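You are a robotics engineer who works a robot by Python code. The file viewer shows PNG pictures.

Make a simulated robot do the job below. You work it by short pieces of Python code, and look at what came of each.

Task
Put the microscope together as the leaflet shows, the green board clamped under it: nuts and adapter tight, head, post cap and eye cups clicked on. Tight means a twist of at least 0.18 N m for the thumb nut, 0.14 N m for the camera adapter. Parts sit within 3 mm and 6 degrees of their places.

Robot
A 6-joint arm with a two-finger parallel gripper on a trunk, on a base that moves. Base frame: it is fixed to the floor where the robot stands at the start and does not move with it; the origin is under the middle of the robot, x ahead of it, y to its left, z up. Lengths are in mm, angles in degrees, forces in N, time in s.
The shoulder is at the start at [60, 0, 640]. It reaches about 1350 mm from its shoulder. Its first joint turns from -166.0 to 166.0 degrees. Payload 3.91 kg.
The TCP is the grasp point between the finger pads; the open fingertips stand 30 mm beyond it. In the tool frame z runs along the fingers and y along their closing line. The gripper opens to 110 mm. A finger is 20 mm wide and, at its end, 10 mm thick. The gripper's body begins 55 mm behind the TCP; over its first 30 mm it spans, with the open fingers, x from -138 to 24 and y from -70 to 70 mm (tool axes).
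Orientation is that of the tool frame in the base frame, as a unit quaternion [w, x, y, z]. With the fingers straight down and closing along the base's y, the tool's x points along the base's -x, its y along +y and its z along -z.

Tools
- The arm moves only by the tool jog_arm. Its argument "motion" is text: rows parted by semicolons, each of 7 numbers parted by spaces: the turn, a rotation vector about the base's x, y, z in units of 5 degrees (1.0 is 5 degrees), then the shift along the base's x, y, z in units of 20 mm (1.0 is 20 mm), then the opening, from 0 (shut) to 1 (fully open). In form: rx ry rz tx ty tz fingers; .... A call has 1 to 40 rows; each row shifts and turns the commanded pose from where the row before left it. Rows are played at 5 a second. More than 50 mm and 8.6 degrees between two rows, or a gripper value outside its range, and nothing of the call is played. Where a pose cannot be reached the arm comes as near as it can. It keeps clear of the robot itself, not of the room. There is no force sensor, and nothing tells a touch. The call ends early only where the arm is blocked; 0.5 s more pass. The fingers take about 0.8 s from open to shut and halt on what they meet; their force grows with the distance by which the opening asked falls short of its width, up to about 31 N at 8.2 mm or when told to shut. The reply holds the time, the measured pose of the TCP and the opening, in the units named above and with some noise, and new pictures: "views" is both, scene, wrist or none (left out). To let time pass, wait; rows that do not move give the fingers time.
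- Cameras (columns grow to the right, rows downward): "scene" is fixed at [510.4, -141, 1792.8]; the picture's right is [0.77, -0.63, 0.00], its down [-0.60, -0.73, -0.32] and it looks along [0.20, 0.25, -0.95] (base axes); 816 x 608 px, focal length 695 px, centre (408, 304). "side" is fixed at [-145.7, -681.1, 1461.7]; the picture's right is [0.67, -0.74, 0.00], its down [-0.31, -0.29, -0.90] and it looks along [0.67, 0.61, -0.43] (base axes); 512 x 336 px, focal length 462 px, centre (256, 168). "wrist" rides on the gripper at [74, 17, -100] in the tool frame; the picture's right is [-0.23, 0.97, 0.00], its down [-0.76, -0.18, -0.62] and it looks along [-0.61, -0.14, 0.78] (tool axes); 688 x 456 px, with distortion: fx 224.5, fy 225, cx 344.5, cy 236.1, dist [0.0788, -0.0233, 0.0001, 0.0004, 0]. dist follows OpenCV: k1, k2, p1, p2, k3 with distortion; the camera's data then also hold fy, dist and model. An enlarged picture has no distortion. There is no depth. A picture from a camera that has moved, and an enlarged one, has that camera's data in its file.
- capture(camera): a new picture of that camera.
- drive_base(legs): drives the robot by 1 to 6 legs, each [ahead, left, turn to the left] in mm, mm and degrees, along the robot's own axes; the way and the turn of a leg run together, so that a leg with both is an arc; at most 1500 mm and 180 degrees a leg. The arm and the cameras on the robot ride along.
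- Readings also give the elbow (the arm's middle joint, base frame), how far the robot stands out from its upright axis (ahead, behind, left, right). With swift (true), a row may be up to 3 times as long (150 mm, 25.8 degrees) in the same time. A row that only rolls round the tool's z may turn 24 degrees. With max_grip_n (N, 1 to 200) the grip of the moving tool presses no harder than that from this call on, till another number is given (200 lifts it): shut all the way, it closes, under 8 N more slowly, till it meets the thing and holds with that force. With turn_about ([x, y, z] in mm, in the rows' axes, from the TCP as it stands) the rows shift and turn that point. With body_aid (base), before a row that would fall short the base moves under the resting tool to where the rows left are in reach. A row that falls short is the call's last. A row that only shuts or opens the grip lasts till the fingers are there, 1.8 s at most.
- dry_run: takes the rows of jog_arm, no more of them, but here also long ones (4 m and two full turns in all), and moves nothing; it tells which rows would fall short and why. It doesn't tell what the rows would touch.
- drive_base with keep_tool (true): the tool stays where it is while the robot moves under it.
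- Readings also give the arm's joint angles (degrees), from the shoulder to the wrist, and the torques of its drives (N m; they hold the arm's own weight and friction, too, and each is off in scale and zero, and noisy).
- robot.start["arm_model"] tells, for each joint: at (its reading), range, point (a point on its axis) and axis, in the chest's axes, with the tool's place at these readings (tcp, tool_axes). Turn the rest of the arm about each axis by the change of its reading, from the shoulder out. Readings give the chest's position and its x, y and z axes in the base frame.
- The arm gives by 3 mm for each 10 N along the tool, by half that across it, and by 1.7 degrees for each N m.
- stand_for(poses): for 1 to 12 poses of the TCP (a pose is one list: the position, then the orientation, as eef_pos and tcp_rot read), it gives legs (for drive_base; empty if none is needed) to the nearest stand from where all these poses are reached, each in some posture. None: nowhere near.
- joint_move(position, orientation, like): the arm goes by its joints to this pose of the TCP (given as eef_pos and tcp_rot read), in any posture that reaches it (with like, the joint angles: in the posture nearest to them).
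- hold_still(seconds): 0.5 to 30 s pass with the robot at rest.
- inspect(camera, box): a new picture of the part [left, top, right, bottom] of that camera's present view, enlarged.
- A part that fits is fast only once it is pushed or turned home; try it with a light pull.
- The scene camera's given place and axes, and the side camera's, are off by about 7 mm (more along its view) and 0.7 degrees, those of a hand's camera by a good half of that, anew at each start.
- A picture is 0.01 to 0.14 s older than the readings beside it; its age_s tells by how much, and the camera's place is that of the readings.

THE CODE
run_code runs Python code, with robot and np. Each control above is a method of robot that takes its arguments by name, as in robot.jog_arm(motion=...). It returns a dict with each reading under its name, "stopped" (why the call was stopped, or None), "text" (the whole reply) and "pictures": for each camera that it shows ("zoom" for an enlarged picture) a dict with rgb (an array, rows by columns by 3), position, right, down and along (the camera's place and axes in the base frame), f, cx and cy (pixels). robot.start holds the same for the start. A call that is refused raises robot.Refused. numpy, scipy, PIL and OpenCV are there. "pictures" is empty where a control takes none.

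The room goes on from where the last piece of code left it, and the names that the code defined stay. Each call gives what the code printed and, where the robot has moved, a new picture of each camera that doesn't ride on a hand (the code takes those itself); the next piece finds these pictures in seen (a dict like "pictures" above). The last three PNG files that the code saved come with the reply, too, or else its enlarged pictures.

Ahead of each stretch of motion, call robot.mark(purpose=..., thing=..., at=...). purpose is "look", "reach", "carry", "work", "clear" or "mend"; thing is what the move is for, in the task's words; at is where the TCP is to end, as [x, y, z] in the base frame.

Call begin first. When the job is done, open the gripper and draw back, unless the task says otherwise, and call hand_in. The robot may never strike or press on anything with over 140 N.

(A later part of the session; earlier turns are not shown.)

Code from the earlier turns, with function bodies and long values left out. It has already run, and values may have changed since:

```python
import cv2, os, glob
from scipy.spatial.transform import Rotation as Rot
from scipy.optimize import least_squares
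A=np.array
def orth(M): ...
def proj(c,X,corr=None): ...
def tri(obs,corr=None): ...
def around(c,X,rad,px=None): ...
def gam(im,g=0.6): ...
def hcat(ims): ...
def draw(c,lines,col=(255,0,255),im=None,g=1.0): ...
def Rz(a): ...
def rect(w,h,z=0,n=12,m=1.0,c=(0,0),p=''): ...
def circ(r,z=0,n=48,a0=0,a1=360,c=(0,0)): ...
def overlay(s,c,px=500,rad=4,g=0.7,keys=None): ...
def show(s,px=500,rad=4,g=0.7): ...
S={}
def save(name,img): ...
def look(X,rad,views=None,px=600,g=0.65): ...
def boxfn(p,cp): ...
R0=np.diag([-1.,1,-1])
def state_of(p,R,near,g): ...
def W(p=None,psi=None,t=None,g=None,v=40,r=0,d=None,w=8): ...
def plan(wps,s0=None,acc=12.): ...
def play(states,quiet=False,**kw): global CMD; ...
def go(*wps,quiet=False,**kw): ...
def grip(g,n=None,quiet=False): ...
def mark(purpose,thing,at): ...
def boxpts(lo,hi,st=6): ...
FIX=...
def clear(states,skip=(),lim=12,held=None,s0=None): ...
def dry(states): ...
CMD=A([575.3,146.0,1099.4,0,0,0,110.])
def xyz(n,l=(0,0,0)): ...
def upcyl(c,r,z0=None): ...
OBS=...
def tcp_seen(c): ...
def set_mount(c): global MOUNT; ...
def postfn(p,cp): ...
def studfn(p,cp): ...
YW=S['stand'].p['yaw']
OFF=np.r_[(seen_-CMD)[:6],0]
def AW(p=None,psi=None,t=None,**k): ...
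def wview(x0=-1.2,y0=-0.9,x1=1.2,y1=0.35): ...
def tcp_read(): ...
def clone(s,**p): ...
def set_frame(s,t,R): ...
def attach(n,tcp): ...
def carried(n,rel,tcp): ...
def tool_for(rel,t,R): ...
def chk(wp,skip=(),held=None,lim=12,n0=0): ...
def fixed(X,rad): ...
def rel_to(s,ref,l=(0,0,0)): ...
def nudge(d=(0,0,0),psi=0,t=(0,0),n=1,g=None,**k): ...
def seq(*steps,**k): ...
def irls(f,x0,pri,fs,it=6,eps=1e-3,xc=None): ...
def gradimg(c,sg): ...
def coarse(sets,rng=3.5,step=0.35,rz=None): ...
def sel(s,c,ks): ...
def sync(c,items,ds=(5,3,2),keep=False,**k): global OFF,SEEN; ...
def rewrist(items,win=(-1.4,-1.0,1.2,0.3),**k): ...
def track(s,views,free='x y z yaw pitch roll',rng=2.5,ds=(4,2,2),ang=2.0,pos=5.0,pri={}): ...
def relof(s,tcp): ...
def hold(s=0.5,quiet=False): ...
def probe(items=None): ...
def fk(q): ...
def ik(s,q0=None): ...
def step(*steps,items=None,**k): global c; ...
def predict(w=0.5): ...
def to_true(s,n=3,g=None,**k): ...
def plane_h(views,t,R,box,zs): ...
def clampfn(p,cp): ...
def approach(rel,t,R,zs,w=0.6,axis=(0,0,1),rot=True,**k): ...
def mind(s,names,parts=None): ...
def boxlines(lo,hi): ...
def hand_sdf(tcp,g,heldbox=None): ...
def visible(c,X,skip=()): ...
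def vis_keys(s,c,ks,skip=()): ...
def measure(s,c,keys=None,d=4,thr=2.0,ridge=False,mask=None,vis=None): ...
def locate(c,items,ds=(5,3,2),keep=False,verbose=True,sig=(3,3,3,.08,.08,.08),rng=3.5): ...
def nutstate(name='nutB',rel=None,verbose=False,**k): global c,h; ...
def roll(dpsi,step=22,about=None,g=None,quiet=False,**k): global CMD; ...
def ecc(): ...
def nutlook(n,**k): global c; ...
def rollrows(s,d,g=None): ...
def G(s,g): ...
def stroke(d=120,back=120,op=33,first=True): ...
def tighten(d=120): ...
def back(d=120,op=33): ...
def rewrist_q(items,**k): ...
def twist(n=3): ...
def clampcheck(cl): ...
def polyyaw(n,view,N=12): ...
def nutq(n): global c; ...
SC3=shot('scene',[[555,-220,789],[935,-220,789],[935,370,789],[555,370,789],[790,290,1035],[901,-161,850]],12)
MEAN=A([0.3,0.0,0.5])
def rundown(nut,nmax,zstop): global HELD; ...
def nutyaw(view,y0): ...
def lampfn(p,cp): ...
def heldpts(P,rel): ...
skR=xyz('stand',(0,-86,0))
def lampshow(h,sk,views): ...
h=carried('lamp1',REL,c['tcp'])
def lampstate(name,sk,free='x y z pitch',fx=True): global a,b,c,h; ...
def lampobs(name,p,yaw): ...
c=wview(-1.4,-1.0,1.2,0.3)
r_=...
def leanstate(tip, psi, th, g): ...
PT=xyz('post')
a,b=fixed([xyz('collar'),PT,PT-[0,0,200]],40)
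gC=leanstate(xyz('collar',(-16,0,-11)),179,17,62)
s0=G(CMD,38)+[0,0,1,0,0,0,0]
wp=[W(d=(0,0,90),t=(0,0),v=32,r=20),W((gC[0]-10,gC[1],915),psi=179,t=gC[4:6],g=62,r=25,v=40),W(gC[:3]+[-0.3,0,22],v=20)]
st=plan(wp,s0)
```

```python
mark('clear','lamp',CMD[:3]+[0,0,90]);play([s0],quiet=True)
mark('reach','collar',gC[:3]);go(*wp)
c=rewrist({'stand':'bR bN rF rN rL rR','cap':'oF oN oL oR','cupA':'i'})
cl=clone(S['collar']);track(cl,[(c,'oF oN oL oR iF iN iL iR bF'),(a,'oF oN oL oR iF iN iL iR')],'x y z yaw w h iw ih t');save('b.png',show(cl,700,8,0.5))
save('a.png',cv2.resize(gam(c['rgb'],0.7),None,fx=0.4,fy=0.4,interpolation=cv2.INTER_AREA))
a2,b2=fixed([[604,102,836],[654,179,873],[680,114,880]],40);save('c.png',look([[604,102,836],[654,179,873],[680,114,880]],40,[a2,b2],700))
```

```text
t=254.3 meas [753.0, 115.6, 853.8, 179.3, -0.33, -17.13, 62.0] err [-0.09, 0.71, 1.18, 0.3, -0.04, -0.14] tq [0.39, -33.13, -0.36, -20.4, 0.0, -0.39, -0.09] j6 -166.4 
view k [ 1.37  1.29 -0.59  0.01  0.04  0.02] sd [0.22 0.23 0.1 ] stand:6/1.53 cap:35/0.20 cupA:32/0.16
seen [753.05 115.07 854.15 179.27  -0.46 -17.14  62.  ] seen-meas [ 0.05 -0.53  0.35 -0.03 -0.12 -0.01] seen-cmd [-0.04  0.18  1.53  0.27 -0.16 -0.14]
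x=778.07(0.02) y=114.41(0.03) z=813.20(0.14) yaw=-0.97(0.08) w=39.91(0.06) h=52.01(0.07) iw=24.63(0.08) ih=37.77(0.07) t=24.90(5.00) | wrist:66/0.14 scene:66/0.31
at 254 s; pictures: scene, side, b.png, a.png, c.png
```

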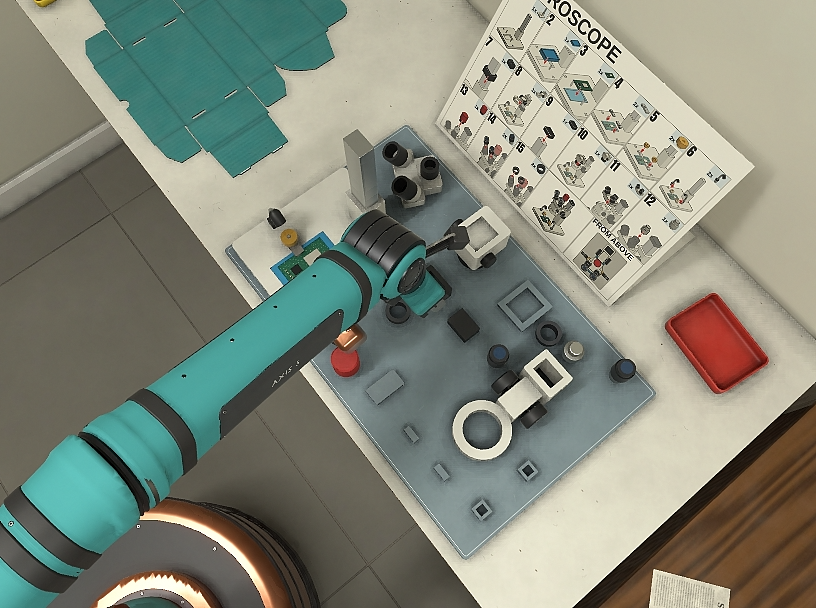

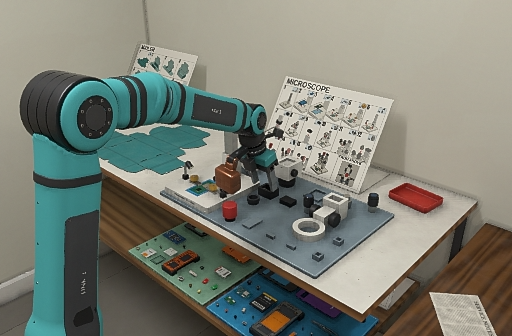

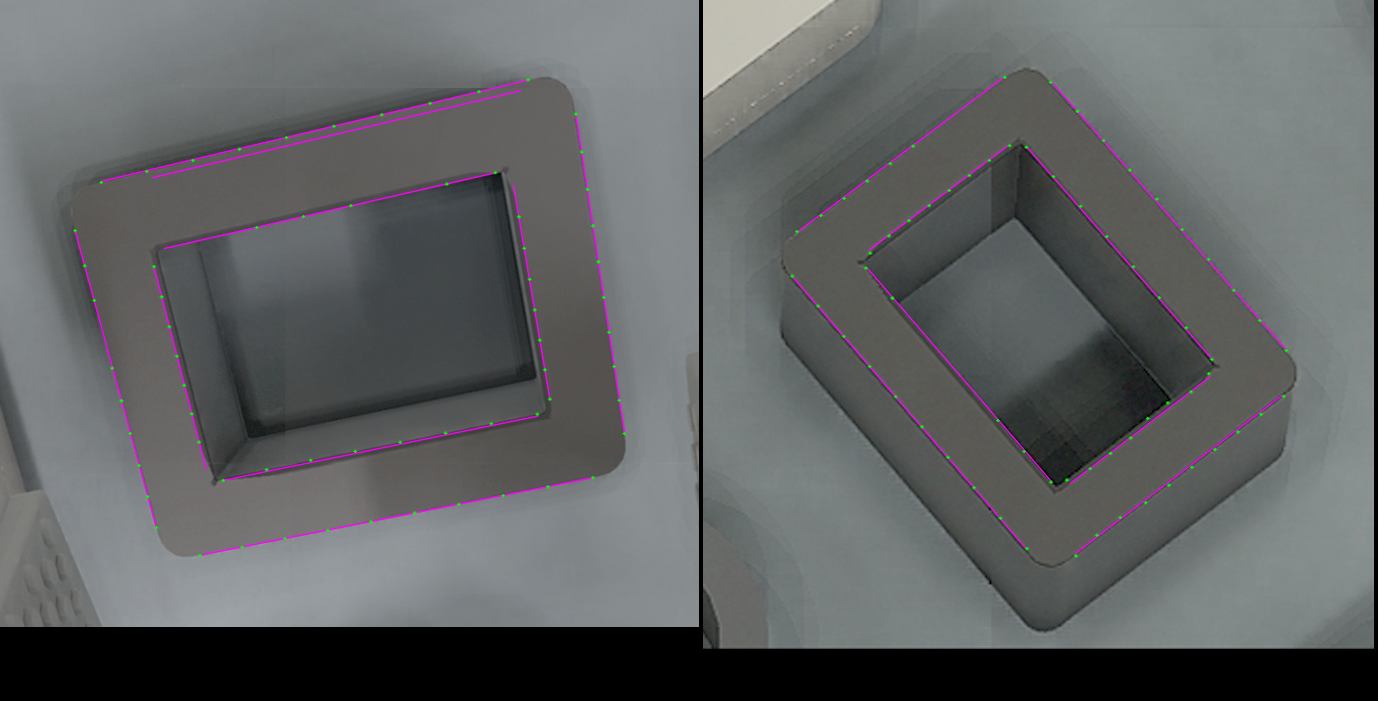

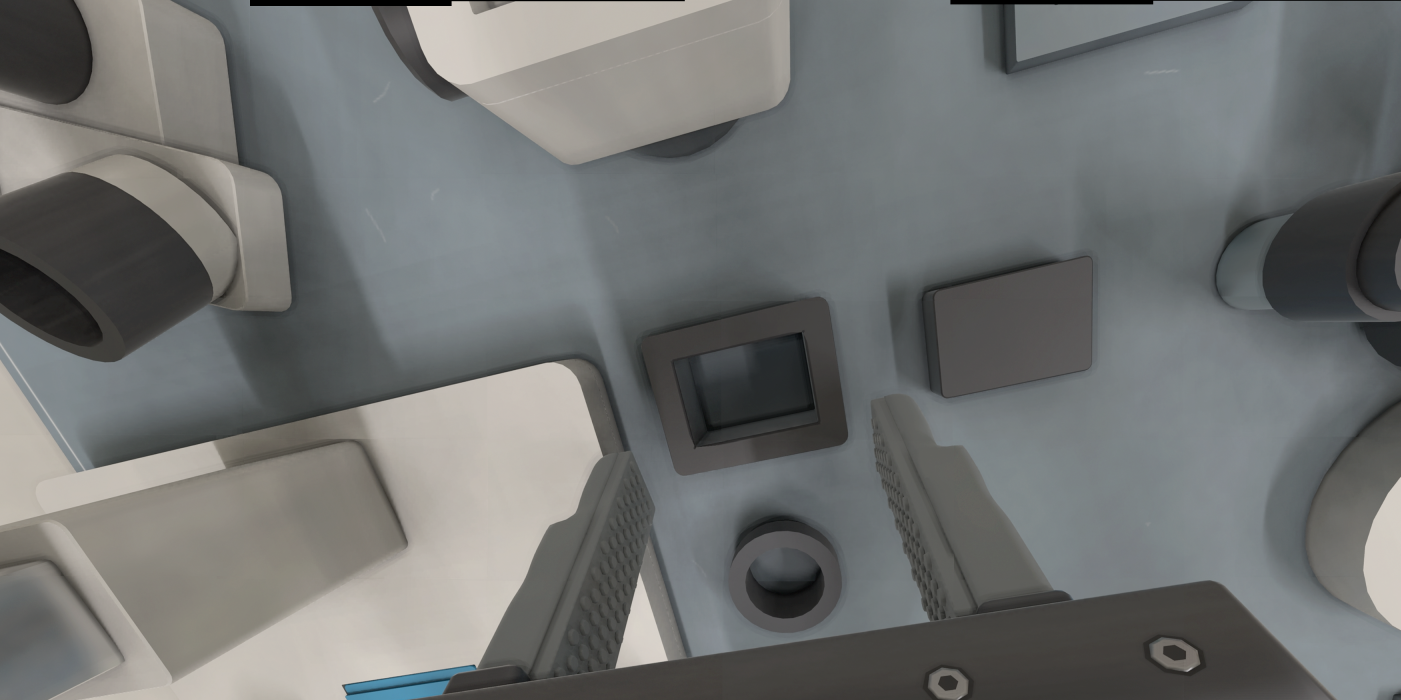

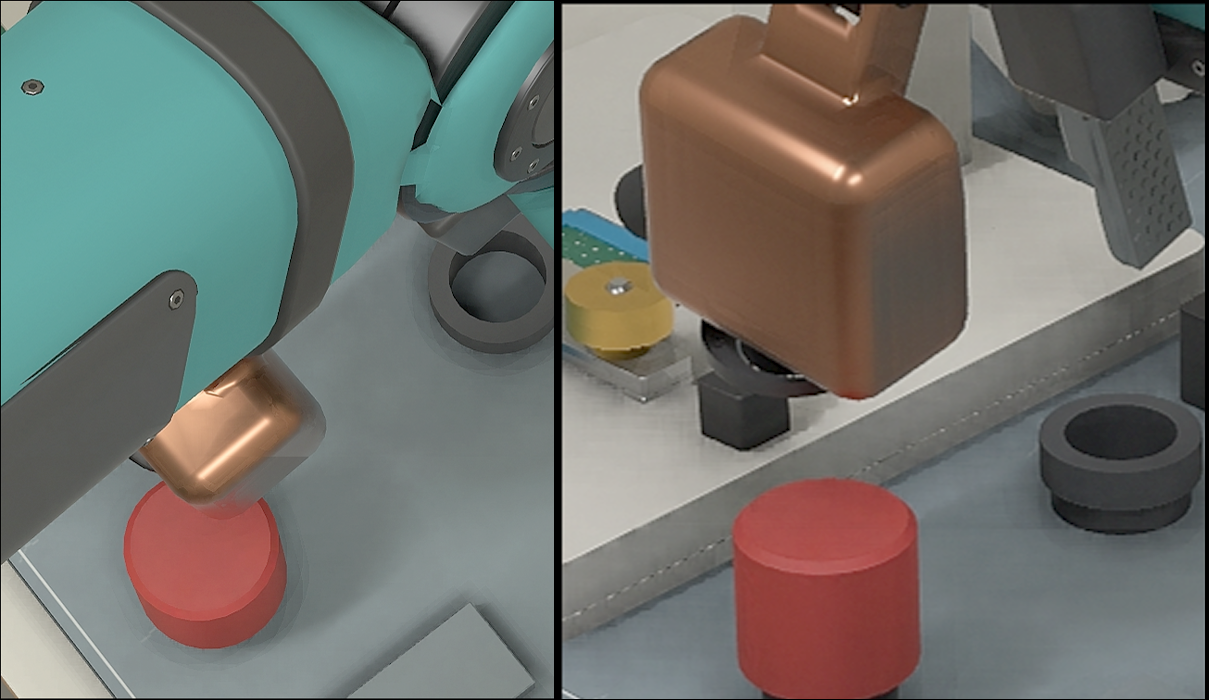

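```python
tp,tR=c['tcp']
def T(P): return A(P,float)@tR.T+tp
v=around(b2,[[604,102,836],[654,179,873],[680,114,880]],30,1000);v2=around(a2,[[604,102,836],[654,179,873],[680,114,880]],30,1000)
box=[T([[-139,-42,z],[-139,42,z],[-90,42,z],[-90,-42,z],[-139,-42,z]]) for z in(-55,)]
ims=[]
for vv in(v,v2):
    im=draw(vv,box,g=0.6);im=draw(vv,[T(circ(20,z,40,c=(-114,0))) for z in(-55,)],(0,255,255),im);ims.append(im)
save('a.png',hcat(ims))
```

```text
at 254 s; pictures: a.png
```

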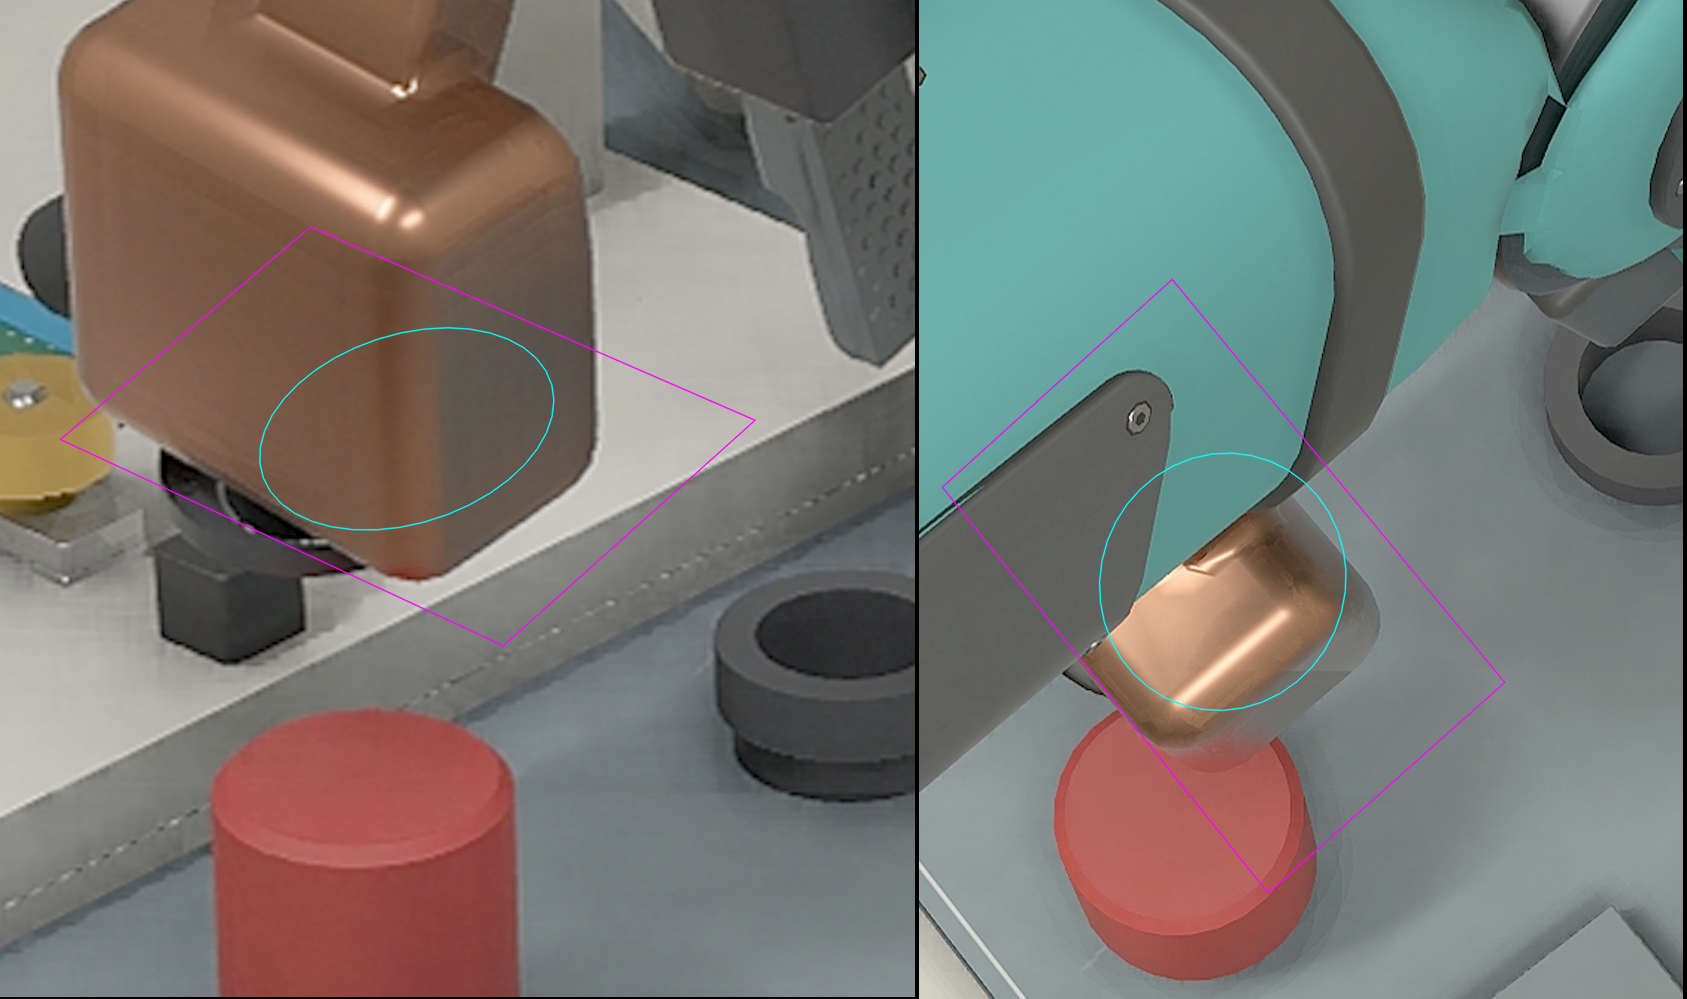

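```python
def lensfn(p,cp):
    R=Rot.from_euler('y',p['al'],degrees=True).as_matrix()
    return {'a':circ(p['r'],0,120)@R.T+[p['cx'],p['cy'],p['cz']]}
pts=[(v,A([(161,478),(172,508),(200,537),(250,563),(310,576),(350,572)],float)),(v2,A([(1063-919,672),(1080-919,685),(1100-919,692)],float))]
def res(x):
    P=T(lensfn(dict(cx=x[0],cy=x[1],cz=x[2],r=x[3],al=x[4]),None)['a']);o=[]
    for vv,uv in pts:
        U=proj(vv,P);d=np.linalg.norm(U[None]-uv[:,None],axis=2);i=d.argmin(1);t=U[(i+1)%119]-U[i-1];t/=np.linalg.norm(t,axis=1,keepdims=True);w=uv-U[i];o.append(w[:,0]*t[:,1]-w[:,1]*t[:,0])
    return np.r_[np.concatenate(o)/2,x[1]/3,(x[4]-17)/15]
r=least_squares(res,[-122,0,-55,18,17],diff_step=1e-2);print(r.x.round(1),r.fun.round(1))
P=lensfn(dict(zip(('cx','cy','cz','r','al'),r.x)),None)['a'];print('tool z max',P[:,2].max(),'x min',P[:,0].min(),'world z min',T(P)[:,2].min())
X,e_=tri([(v,(420,578)),(v2,(296,768))]);print('corner',X,e_,(X-tp)@tR)
save('a.png',hcat([draw(vv,[T(P)],g=0.5) for vv in(v,v2)]))
```

```text
[-111.6   -7.8  -51.2   30.7   -1.3] [ 0.2  0.  -0.8 -0.3  1.3 -0.3  2.5  0.7 -3.1 -2.6 -1.2]
tool z max -50.497122074483165 x min -142.2750741500288 world z min 861.7245013941282
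corner [609.39919319  96.03267965 865.68522836] [0.05 0.05] [-133.63797212   20.99838866  -53.20835443]
at 254 s; pictures: a.png
```

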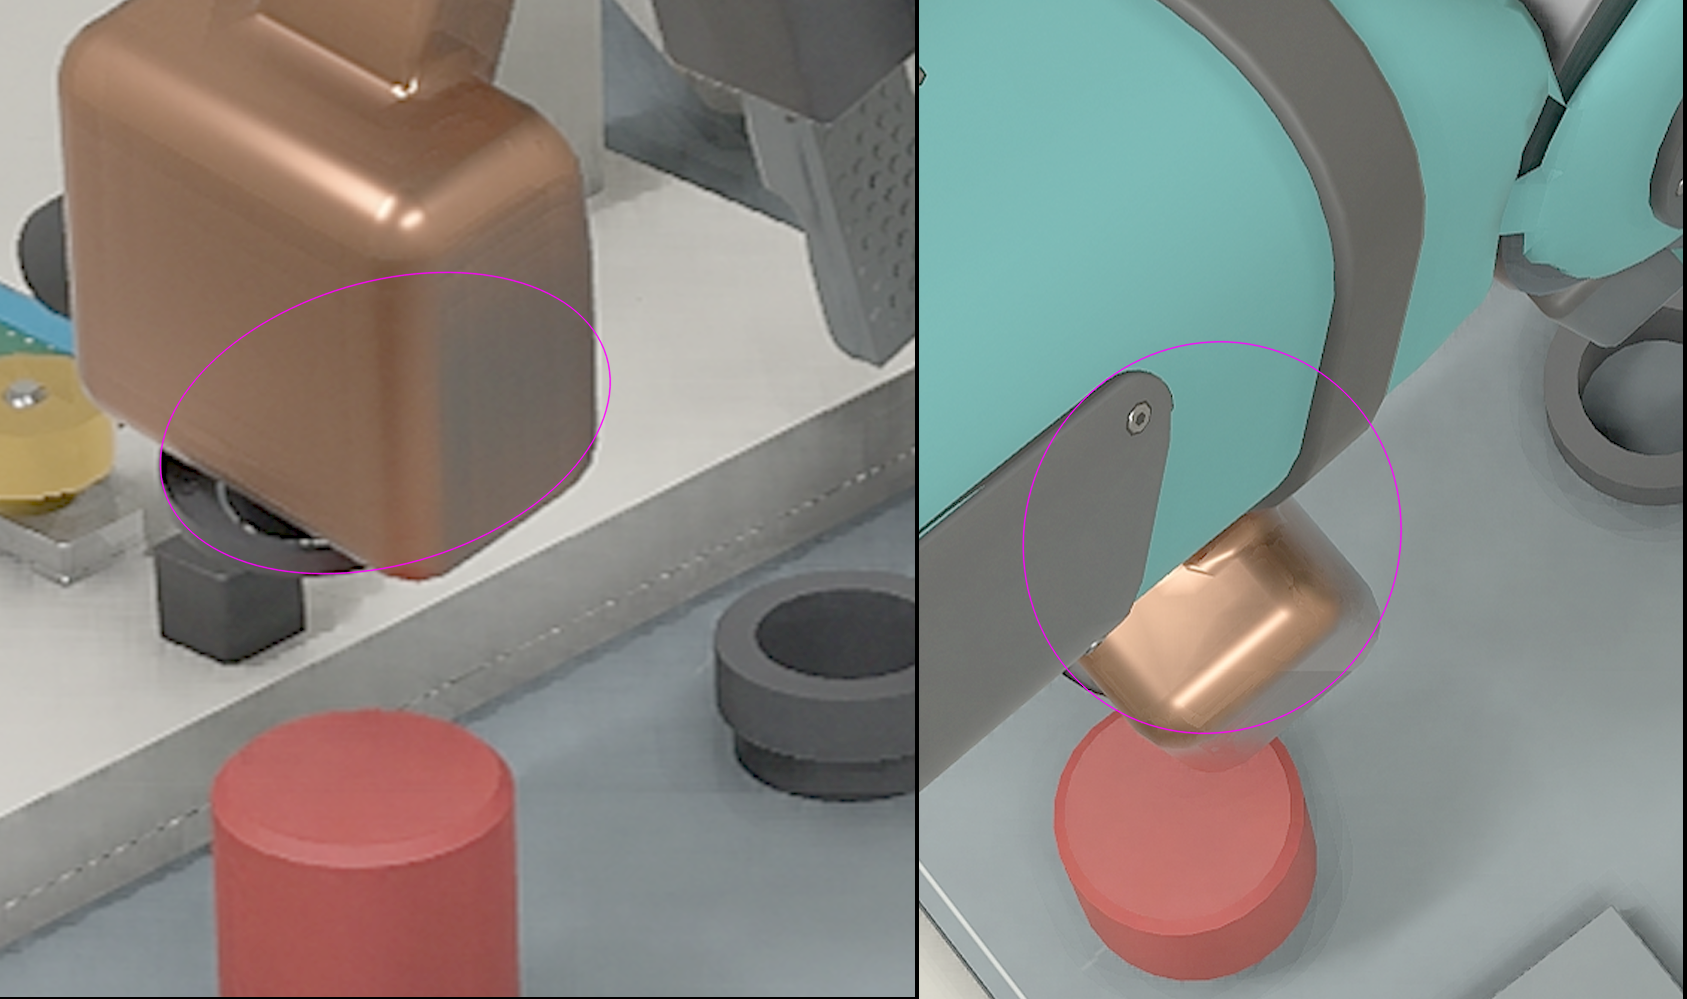

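```python
FIX['copper']=np.r_[FIX['copper'],circ(28,-50,30,c=(-114,-5))]
S['collar'].p.update({k:cl.p[k] for k in('x','y','yaw')});S['collar'].p.update(iw=24.6,ih=36.7)
gC=leanstate(xyz('collar',(-16.3,0,-11.3)),179,15.5,60);print(gC);clear(gC,skip=('collar','mat'),lim=16)
e=gC-A([0.1,0.1,0.7,0.27,-0.1,-0.1,0])
go(W(e[:3],psi=e[3],t=e[4:6],g=60,v=12));grip(0)
c=rewrist({'stand':'bR bN rF rN rL rR','cap':'oF oN oL oR','cupA':'i'})
h=clone(S['collar']);track(h,[(c,'oF oN oL oR iF iN')],'x y yaw',rng=1.5);REL=relof(h,c['tcp']);print(REL[0],Rot.from_matrix(REL[1]).as_euler('ZYX',degrees=True))
save('b.png',overlay(h,c,800,16,0.5))
a2,b2=fixed([[604,102,836],[654,179,873],[778,114,813]],40);save('c.png',look([[604,102,836],[654,179,873],[778,114,813]],40,[b2],900))
```

```text
[753.75710614 114.82808984 830.54444931 179.          -0.2705123  -15.49763927  60.        ]
clearance: copper-red 4.9@[754, 115, 831, 179], fing-stand 8.1@[754, 115, 831, 179], copper-lampR.a 12.0@[754, 115, 831, 179], fing-cap 15.1@[754, 115, 831, 179]
t=255.4 meas [754.1, 115.6, 830.6, 178.61, -0.53, -15.28, 59.7] err [0.44, 0.87, 0.76, -0.12, -0.36, 0.12] tq [1.3, -33.82, -0.88, -19.89, 0.08, -0.65, 0.0] j6 -166.2 
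t=256.5 meas [754.2, 115.5, 830.8, 178.73, -0.4, -15.28, 51.2] err [0.54, 0.77, 0.96, -0.0, -0.23, 0.11] tq [0.22, -34.66, -0.82, -19.78, -0.03, -0.71, -0.08] j6 -166.2 
view k [ 1.37 -0.91  0.33  0.03  0.04  0.05] sd [0.18 0.18 0.08] stand:3/0.17 cap:35/0.29 cupA:25/0.20
seen [753.88 116.07 830.73 178.73  -0.47 -15.34  51.2 ] seen-meas [-0.32  0.57 -0.07  0.   -0.07 -0.06] seen-cmd [ 0.22  1.34  0.89  0.   -0.3   0.06]
x=778.20(0.02) y=115.39(0.03) yaw=-1.21(0.08) | wrist:49/0.18
[18.75247767  0.09028882 23.60441527] [  -0.08290091  -15.34707356 -179.85212018]
at 257 s; pictures: scene, side, b.png, c.png
```

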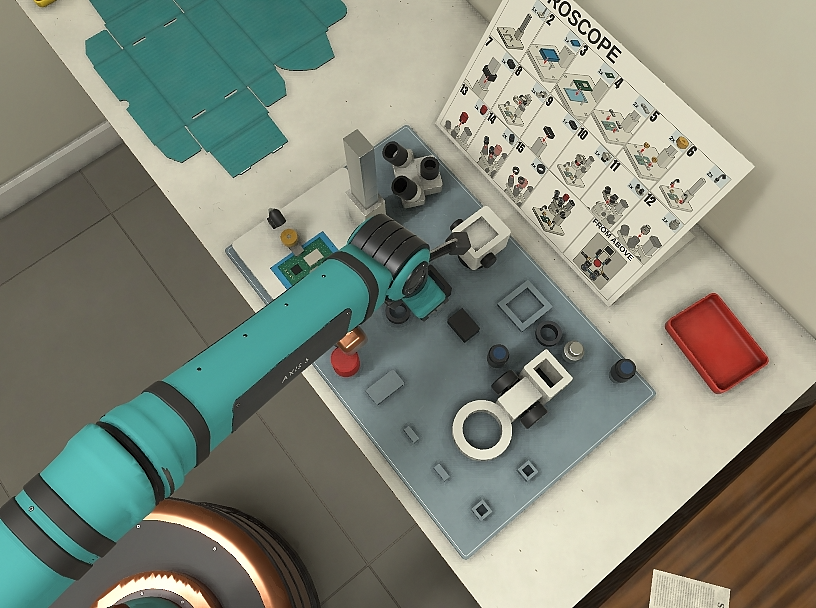

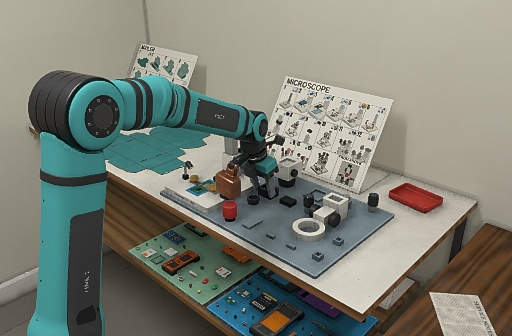

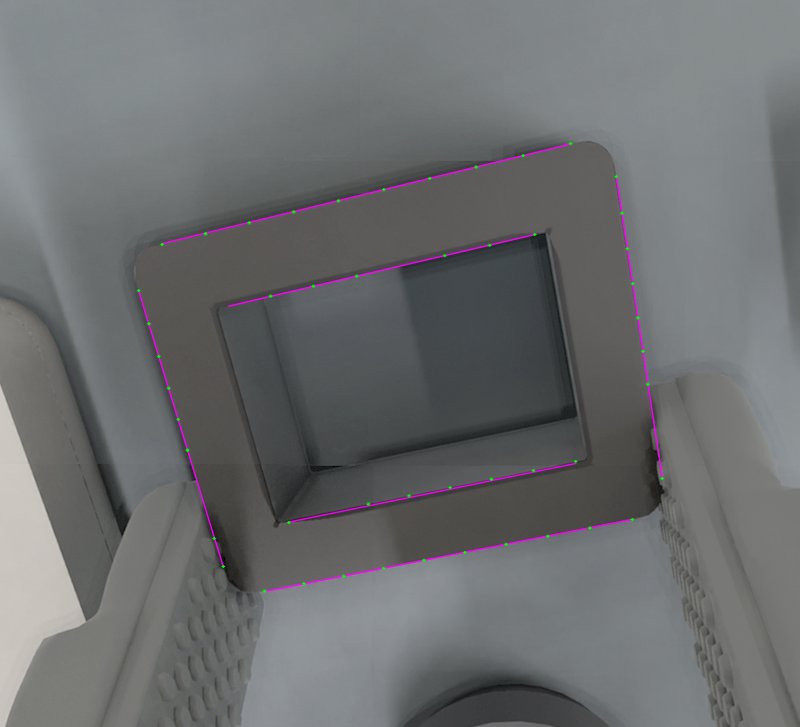

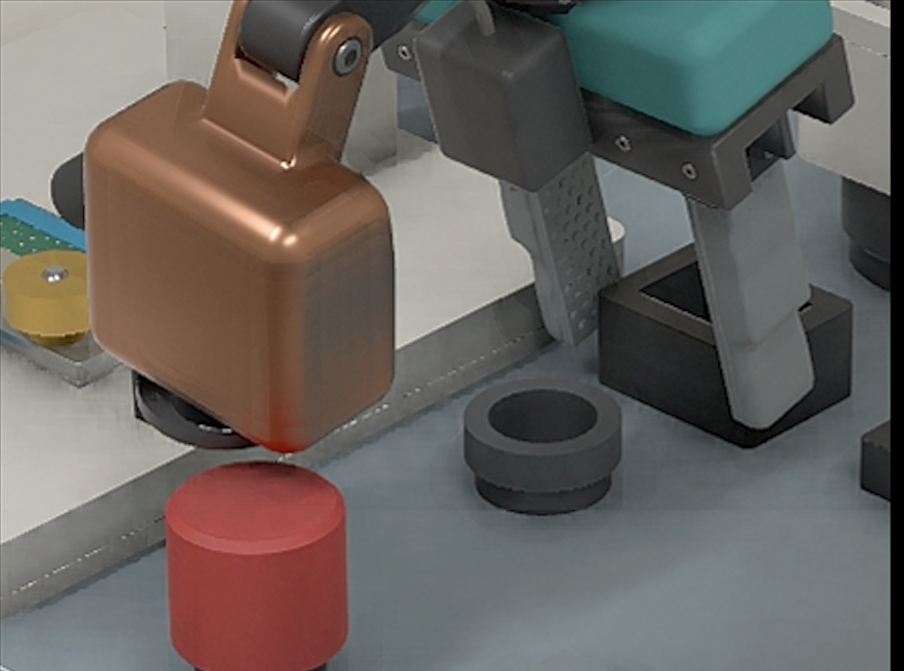

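```python
OBS.pop('collar');COL=boxpts([-20,-26,-25],[20,26,0],5);HP=(heldpts(COL,REL),52)
RP=Rz(-1.0)
e=tool_for(REL,PT+[0,0,25+4],RP);print(e)
wp=[W(d=(0,0,40),v=20),W((750,150,1105),v=40,r=50),W((e[0]-0.3,e[1],1105),psi=e[3],t=e[4:6],v=35,r=18),W(e[:3]-MEAN,v=12)]
st=plan(wp);clear(st,lim=25,held=HP,skip=('mat',));print(len(st));dry(st)
```

```text
[ 748.33106153  262.96944087 1074.76491365  178.93702369   -0.4121478   -15.342234      0.        ]
clearance: held-post 3.6@[748, 263, 1074, 179], copper-red 9.1@[754, 115, 835, 179], copper-lampR.a 11.7@[754, 115, 835, 179], fing-stand 12.1@[754, 115, 835, 179], fing-cap 19.4@[754, 115, 835, 179], fing-post 19.6@[748, 263, 1074, 179], held-stand 22.2@[754, 115, 835, 179], fing-cupA 24.8@[754, 115, 835, 179], held-cupA 25.0@[754, 115, 835, 179]
14
every row is in reach
at 257 s; pictures: scene, side
```

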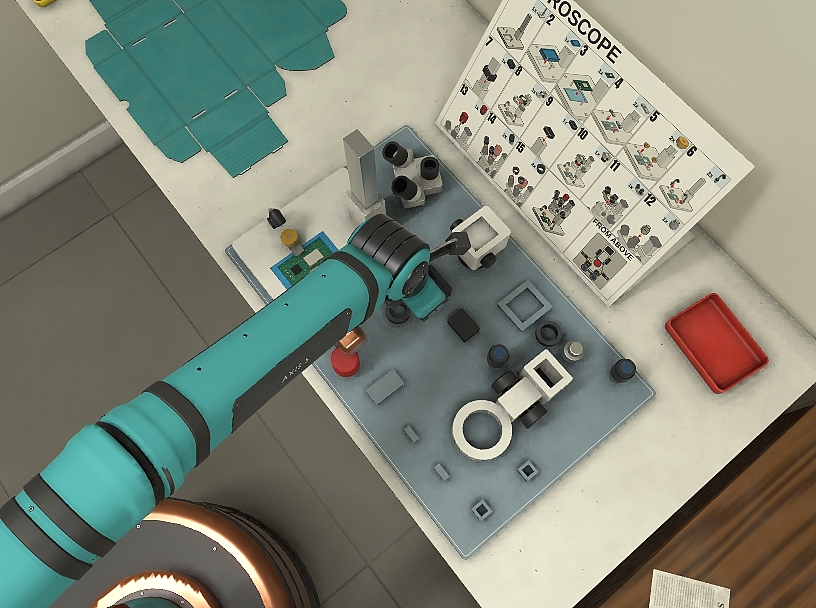

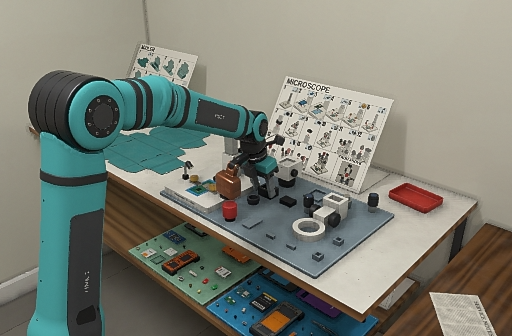

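```python
mark('carry','collar',[e[0],e[1],e[2]-147])
go(W(d=(0,0,40),v=20),W((750,140,1092),v=40,r=45),W((e[0]-0.3,e[1]-52,1092),psi=e[3],t=e[4:6],v=30))
HELD=(REL[0]+REL[1]@A([0,0,-12.5]),[46,52,34])
c=wview(-1.4,-1.0,1.2,0.3);WPOST=c
sync(c,{'stand':'bN bF bL bR pN pF pL pR','board':'sF sR sL sN','zb':'iF iN iL iR','cap':'oF oN oL oR'})
a,b=fixed([PT,PT+[0,-50,50]],40)
p_=clone(S['post']);track(p_,[(c,'oF oN oL oR'),(SC3,'oF oN oL oR')],'x y z yaw w h',rng=2);save('b.png',show(p_,600,8,0.7))
save('a.png',cv2.resize(gam(c['rgb'],0.7),None,fx=0.4,fy=0.4,interpolation=cv2.INTER_AREA))
h=carried('collar',REL,c['tcp']);track(h,[(c,'oF oN oL oR iF iN')],'x y z yaw pitch',rng=0,pri=dict(pitch=1,z=0.5));r2=relof(h,c['tcp']);print(r2[0],Rot.from_matrix(r2[1]).as_euler('ZYX',degrees=True))
```

```text
t=259.5 meas [750.9, 213.9, 1091.6, 178.84, -0.27, -15.17, 51.2] err [2.87, 2.93, -0.4, -0.09, 0.14, 0.17] tq [0.27, -35.59, 0.03, -21.29, 0.06, -0.75, -0.05] j6 -159.7 
view k [ 0.88  0.41  0.08  0.06  0.   -0.05] sd [0.25 0.41 0.1 ] stand:66/0.13 board:14/1.43 zb:32/0.15 cap:38/0.41
seen [ 750.78  213.2  1092.47  178.85   -0.36  -15.3    51.2 ] seen-meas [-0.12 -0.7   0.87  0.01 -0.1  -0.13] seen-cmd [ 2.75  2.23  0.47 -0.08  0.05  0.05]
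x=772.29(0.04) y=262.24(0.07) z=1027.87(0.16) yaw=-1.14(0.18) w=23.96(0.07) h=35.88(0.07) | wrist:31/0.19 scene:40/0.31
x=775.13(0.02) y=212.66(0.03) z=1074.52(0.10) yaw=-1.16(0.07) pitch=0.38(0.35) | wrist:54/0.16
[18.75767264  0.03827952 23.74679967] [   0.00230146  -15.68549004 -179.8746034 ]
at 260 s; pictures: scene, side, b.png, a.png
```

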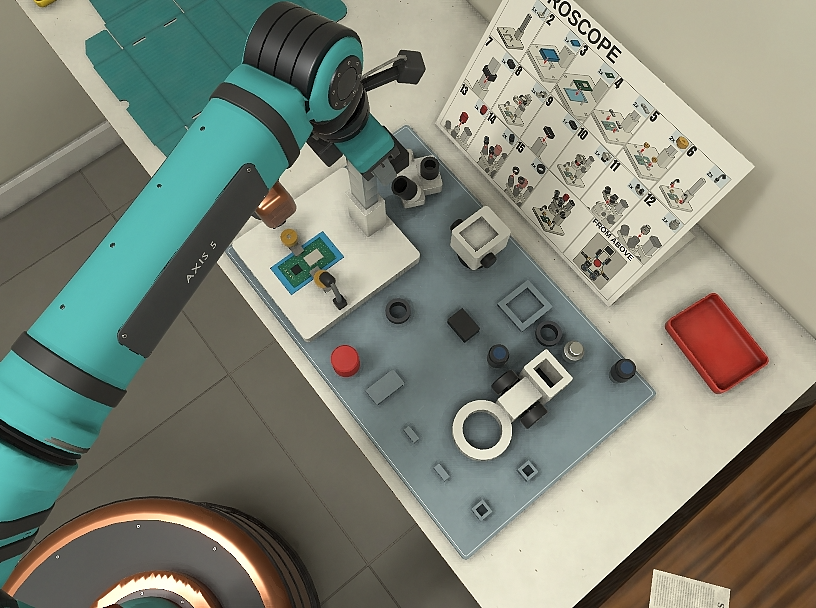

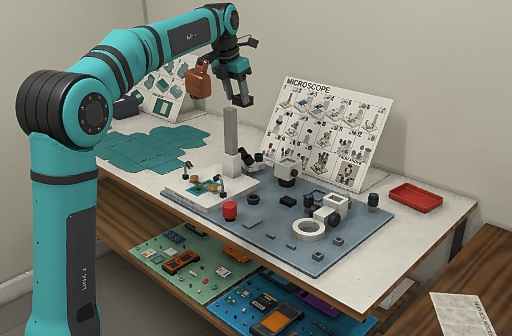

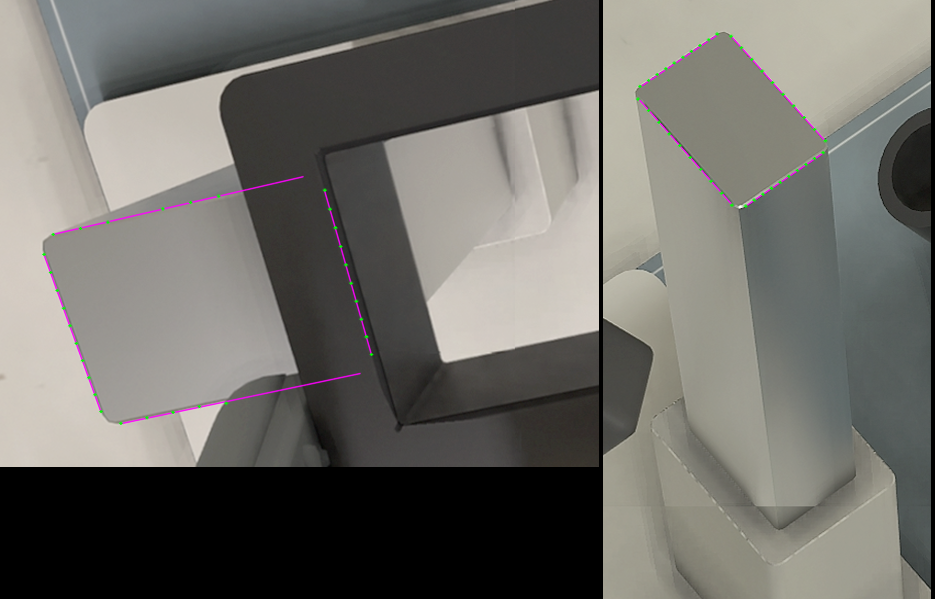

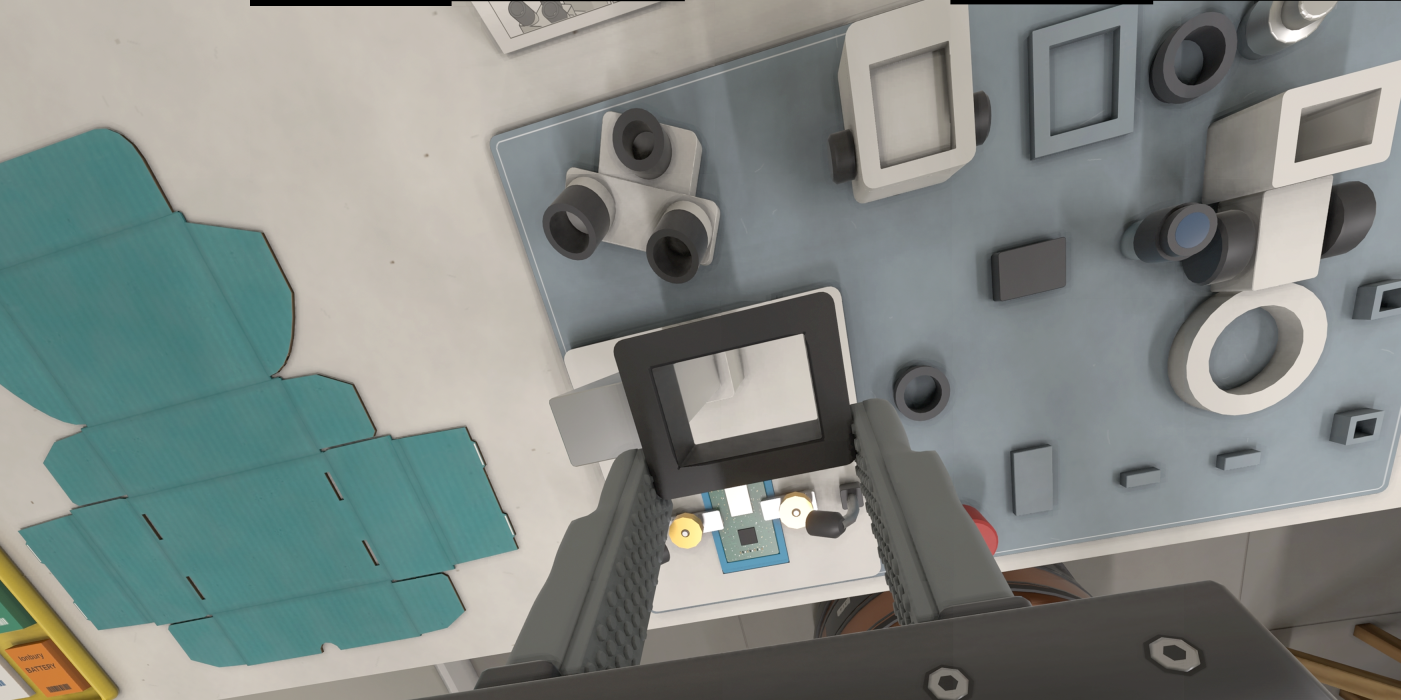

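```python
S['post'].p.update(x=772.55,y=262.4,z=1027.95,w=24,h=36,yaw=-1.0);PT=xyz('post')
REL=((REL[0]+r2[0])/2,orth(REL[1]+r2[1]))
e=tool_for(REL,PT+[0,0,25+3.2],RP)-A([0.9,0.9,0.3,0,0,0,0])
go(W((e[0],e[1],1090),psi=e[3],t=e[4:6],v=25,r=10),W(e[:3],v=10))
HI={'stand':'bN bF bL bR pN pF','zb':'iF iN iL iR','cap':'oF oN oL oR','cupA':'i'}
def holefn(p,cp):
    d=boxfn(p,cp);d.update(rect(p['iw'],p['ih'],-p['t'],8,1.5,p='j'));return d
S['collar'].fn=holefn
c=rewrist(HI);h=carried('collar',REL,c['tcp']);print(rel_to(h,S['post'],(0,0,-25)))
a,b=fixed([PT,PT+[0,0,30]],35)
def postshow(h,views,ks='jF jN jL jR',rad=22):
    ims=[]
    for vv in views:
        v=around(vv,[PT,PT+[0,0,15]],rad,650);cv=h.curves(vv);s_=S['post'].curves(vv)
        im=draw(v,[cv[k] for k in (ks if vv['name']=='wrist' else 'bN bR oN oR').split()],g=0.6);ims.append(draw(v,[s_['o'+k] for k in 'FNLR'],(0,255,255),im))
    return hcat(ims)
save('a.png',postshow(h,(c,b)));save('b.png',gam(around(c,[PT,PT+[0,0,15]],22,900)['rgb'],0.6))
```

```text
t=261.1 meas [747.4, 264.4, 1073.8, 178.84, -0.27, -15.17, 51.2] err [0.15, 2.35, 0.15, -0.13, 0.14, 0.34] tq [0.22, -35.95, -0.45, -21.08, 0.01, -0.52, -0.1] j6 -155.4 
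view k [ 1.43  0.48 -0.15  0.04  0.02  0.  ] sd [0.21 0.4  0.13] stand:53/0.20 zb:22/0.07 cap:30/0.10 cupA:33/0.32
seen [ 747.88  264.45 1072.99  178.84   -0.43  -15.25   51.2 ] seen-meas [ 0.48  0.05 -0.81 -0.01 -0.16 -0.08] seen-cmd [ 0.63  2.4  -0.65 -0.14 -0.03  0.26]
[-0.49  1.44  2.14 -0.14  0.26  0.01]
at 261 s; pictures: scene, side, a.png, b.png
```

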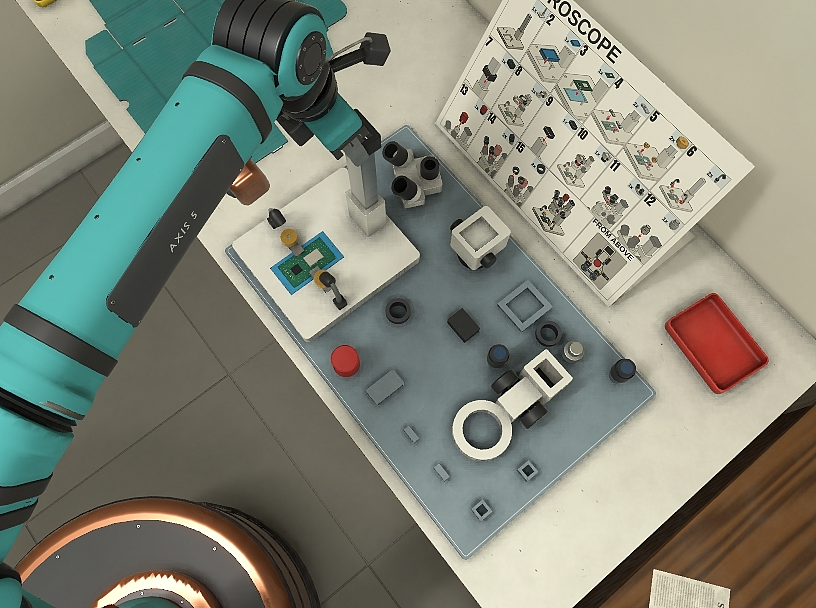

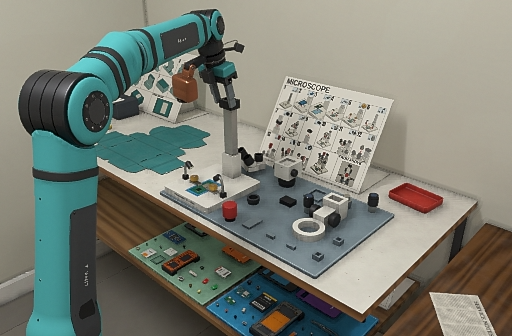

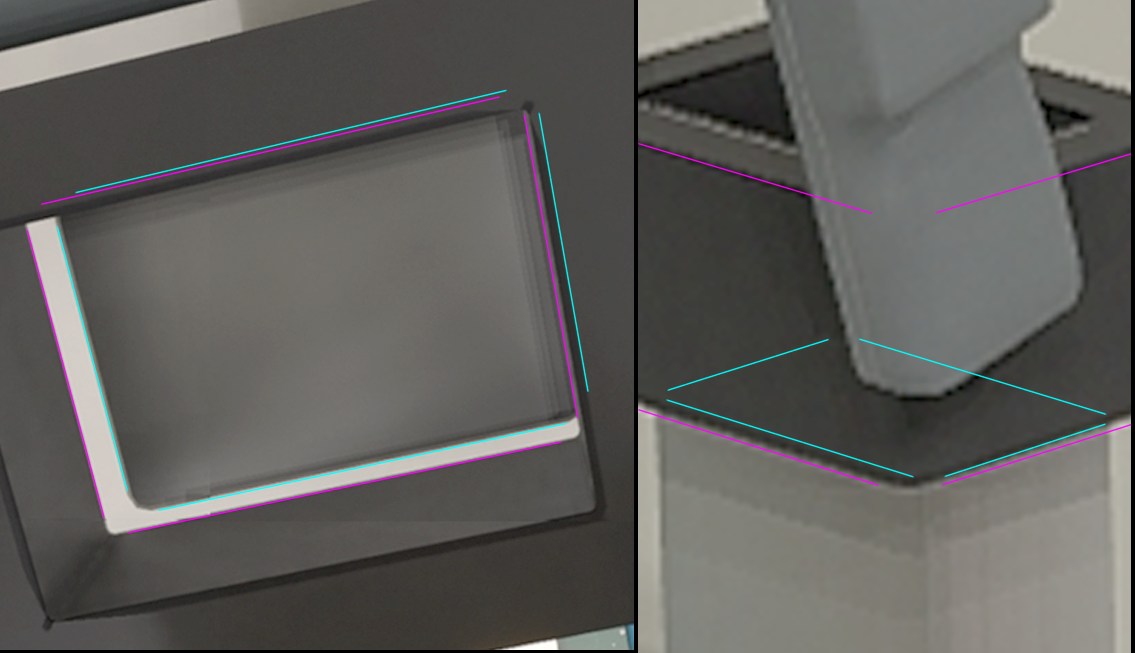

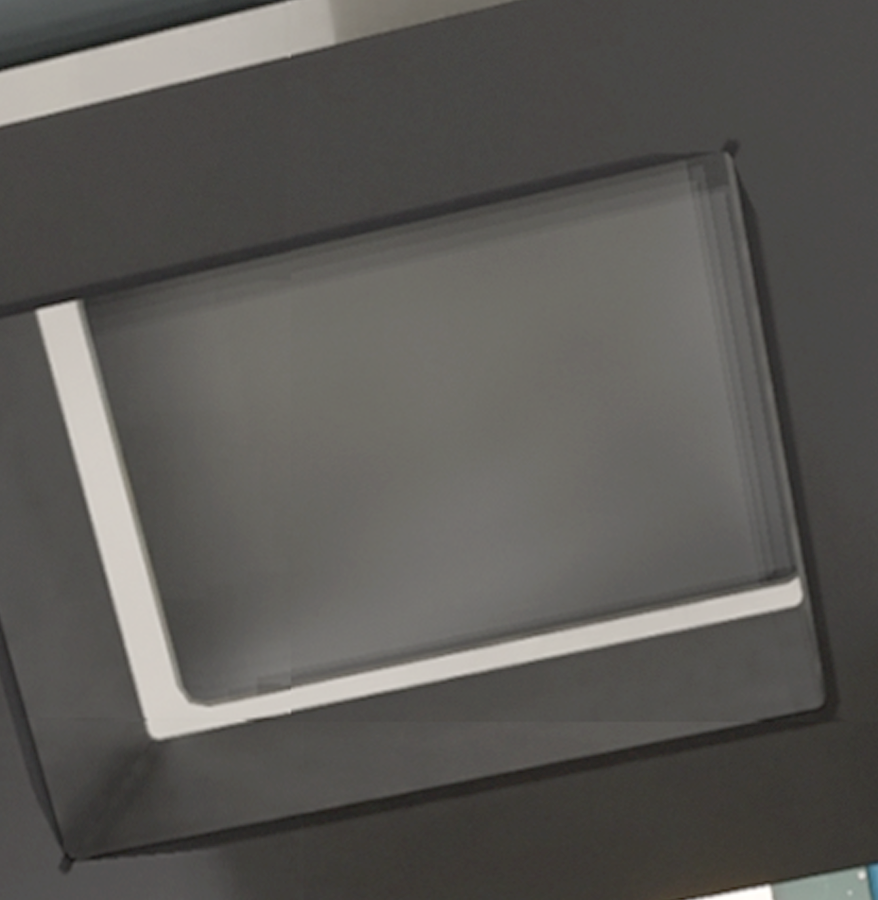

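```python
def colstate(name='collar',t=25,keys='oF oN oL oR iF iN jN jL',items=None,post='oN oL'):
    global c,h
    c=rewrist(items or HI,verbose=False);h=carried(name,REL,c['tcp'])
    r=rel_to(h,S['post'],(0,0,-t))
    if post:
        p_=clone(S['post']);track(p_,[(c,post)],'x y',rng=0,ds=(5,3));print('   hole rel post (direct)',rel_to(h,p_,(0,0,-t)))
    print('   hole rel post',r);return r
seq((0.55,-0.9,-1.0,0.15))
colstate();save('a.png',postshow(h,(c,)))
```

```text
t=261.8 meas [747.8, 263.3, 1072.4, 179.42, -0.54, -15.63, 51.2] err [0.02, 2.16, -0.25, 0.29, -0.13, -0.11] tq [1.62, -36.62, -0.51, -21.03, 0.15, -0.7, -0.17] j6 -155.8 
view k [ 0.54  0.53 -0.5   0.06  0.03  0.02] sd [0.21 0.39 0.12] stand:51/0.20 zb:25/0.10 cap:30/0.10 cupA:34/0.32
seen [ 748.06  263.01 1071.43  179.38   -0.67  -15.57   51.2 ] seen-meas [ 0.26 -0.29 -0.97 -0.04 -0.13  0.06] seen-cmd [ 0.28  1.87 -1.21  0.25 -0.26 -0.06]
x=772.65(0.05) y=262.41(0.05) | wrist:20/0.05
   hole rel post (direct) [-0.15 -0.07  0.71  0.35 -0.06 -0.37]
   hole rel post [-0.05 -0.06  0.71  0.35 -0.06 -0.37]
at 262 s; pictures: scene, side, a.png
```

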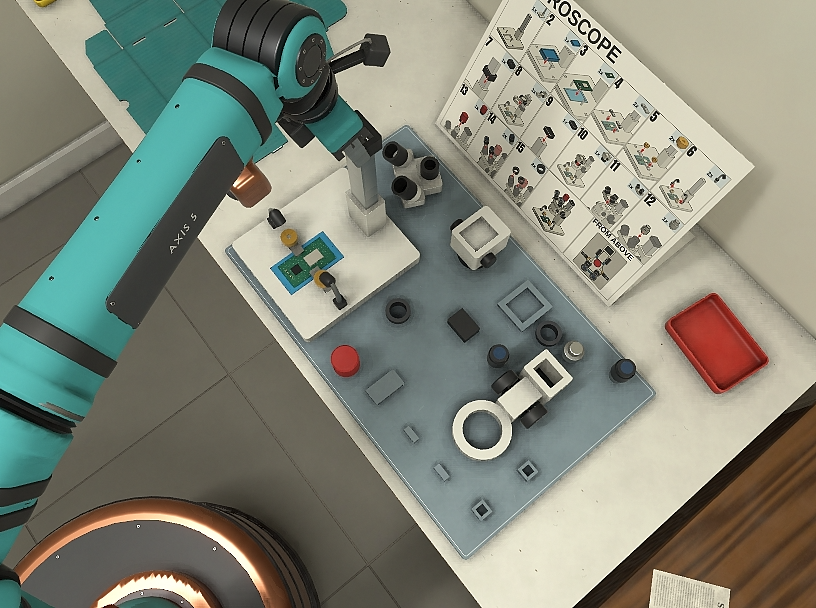

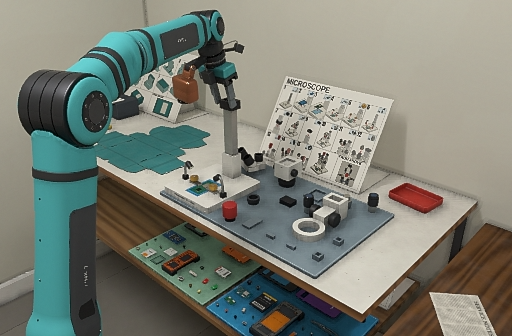

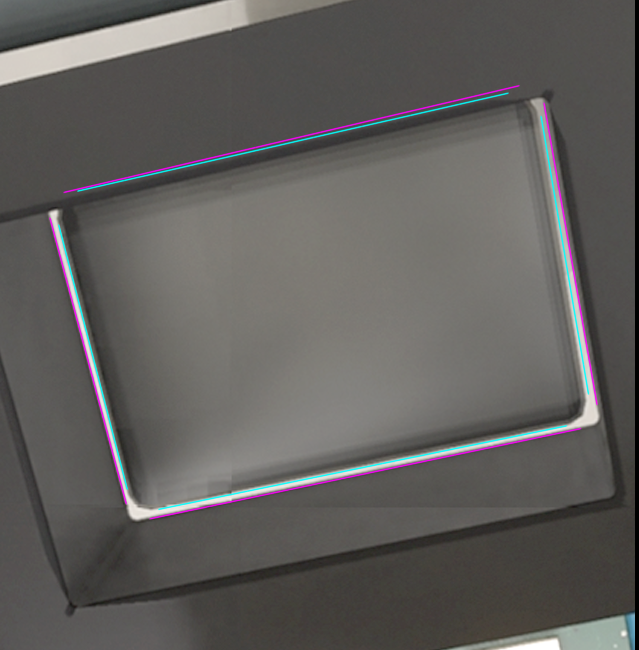

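```python
seq((0,0.2,-4.2))
colstate();save('a.png',postshow(h,(c,)))
```

```text
t=262.3 meas [747.9, 262.6, 1069.0, 179.42, -0.42, -15.63, 51.2] err [0.11, 1.26, 0.55, 0.29, -0.02, -0.11] tq [1.42, -35.8, -0.11, -20.65, -0.15, -0.63, -0.11] j6 -155.8 
view k [ 1.44 -0.53 -0.18  0.07  0.09 -0.01] sd [0.21 0.39 0.13] stand:51/0.21 zb:22/0.08 cap:30/0.16 cupA:33/0.35
seen [ 747.95  262.55 1068.06  179.37   -0.59  -15.6    51.2 ] seen-meas [ 0.05 -0.05 -0.94 -0.05 -0.16  0.03] seen-cmd [ 0.16  1.21 -0.38  0.24 -0.18 -0.09]
x=773.05(0.05) y=262.45(0.06) | wrist:20/0.17
   hole rel post (direct) [-0.62 -0.52 -2.64  0.36 -0.09 -0.28]
   hole rel post [-0.12 -0.46 -2.64  0.36 -0.09 -0.28]
at 262 s; pictures: scene, side, a.png
```

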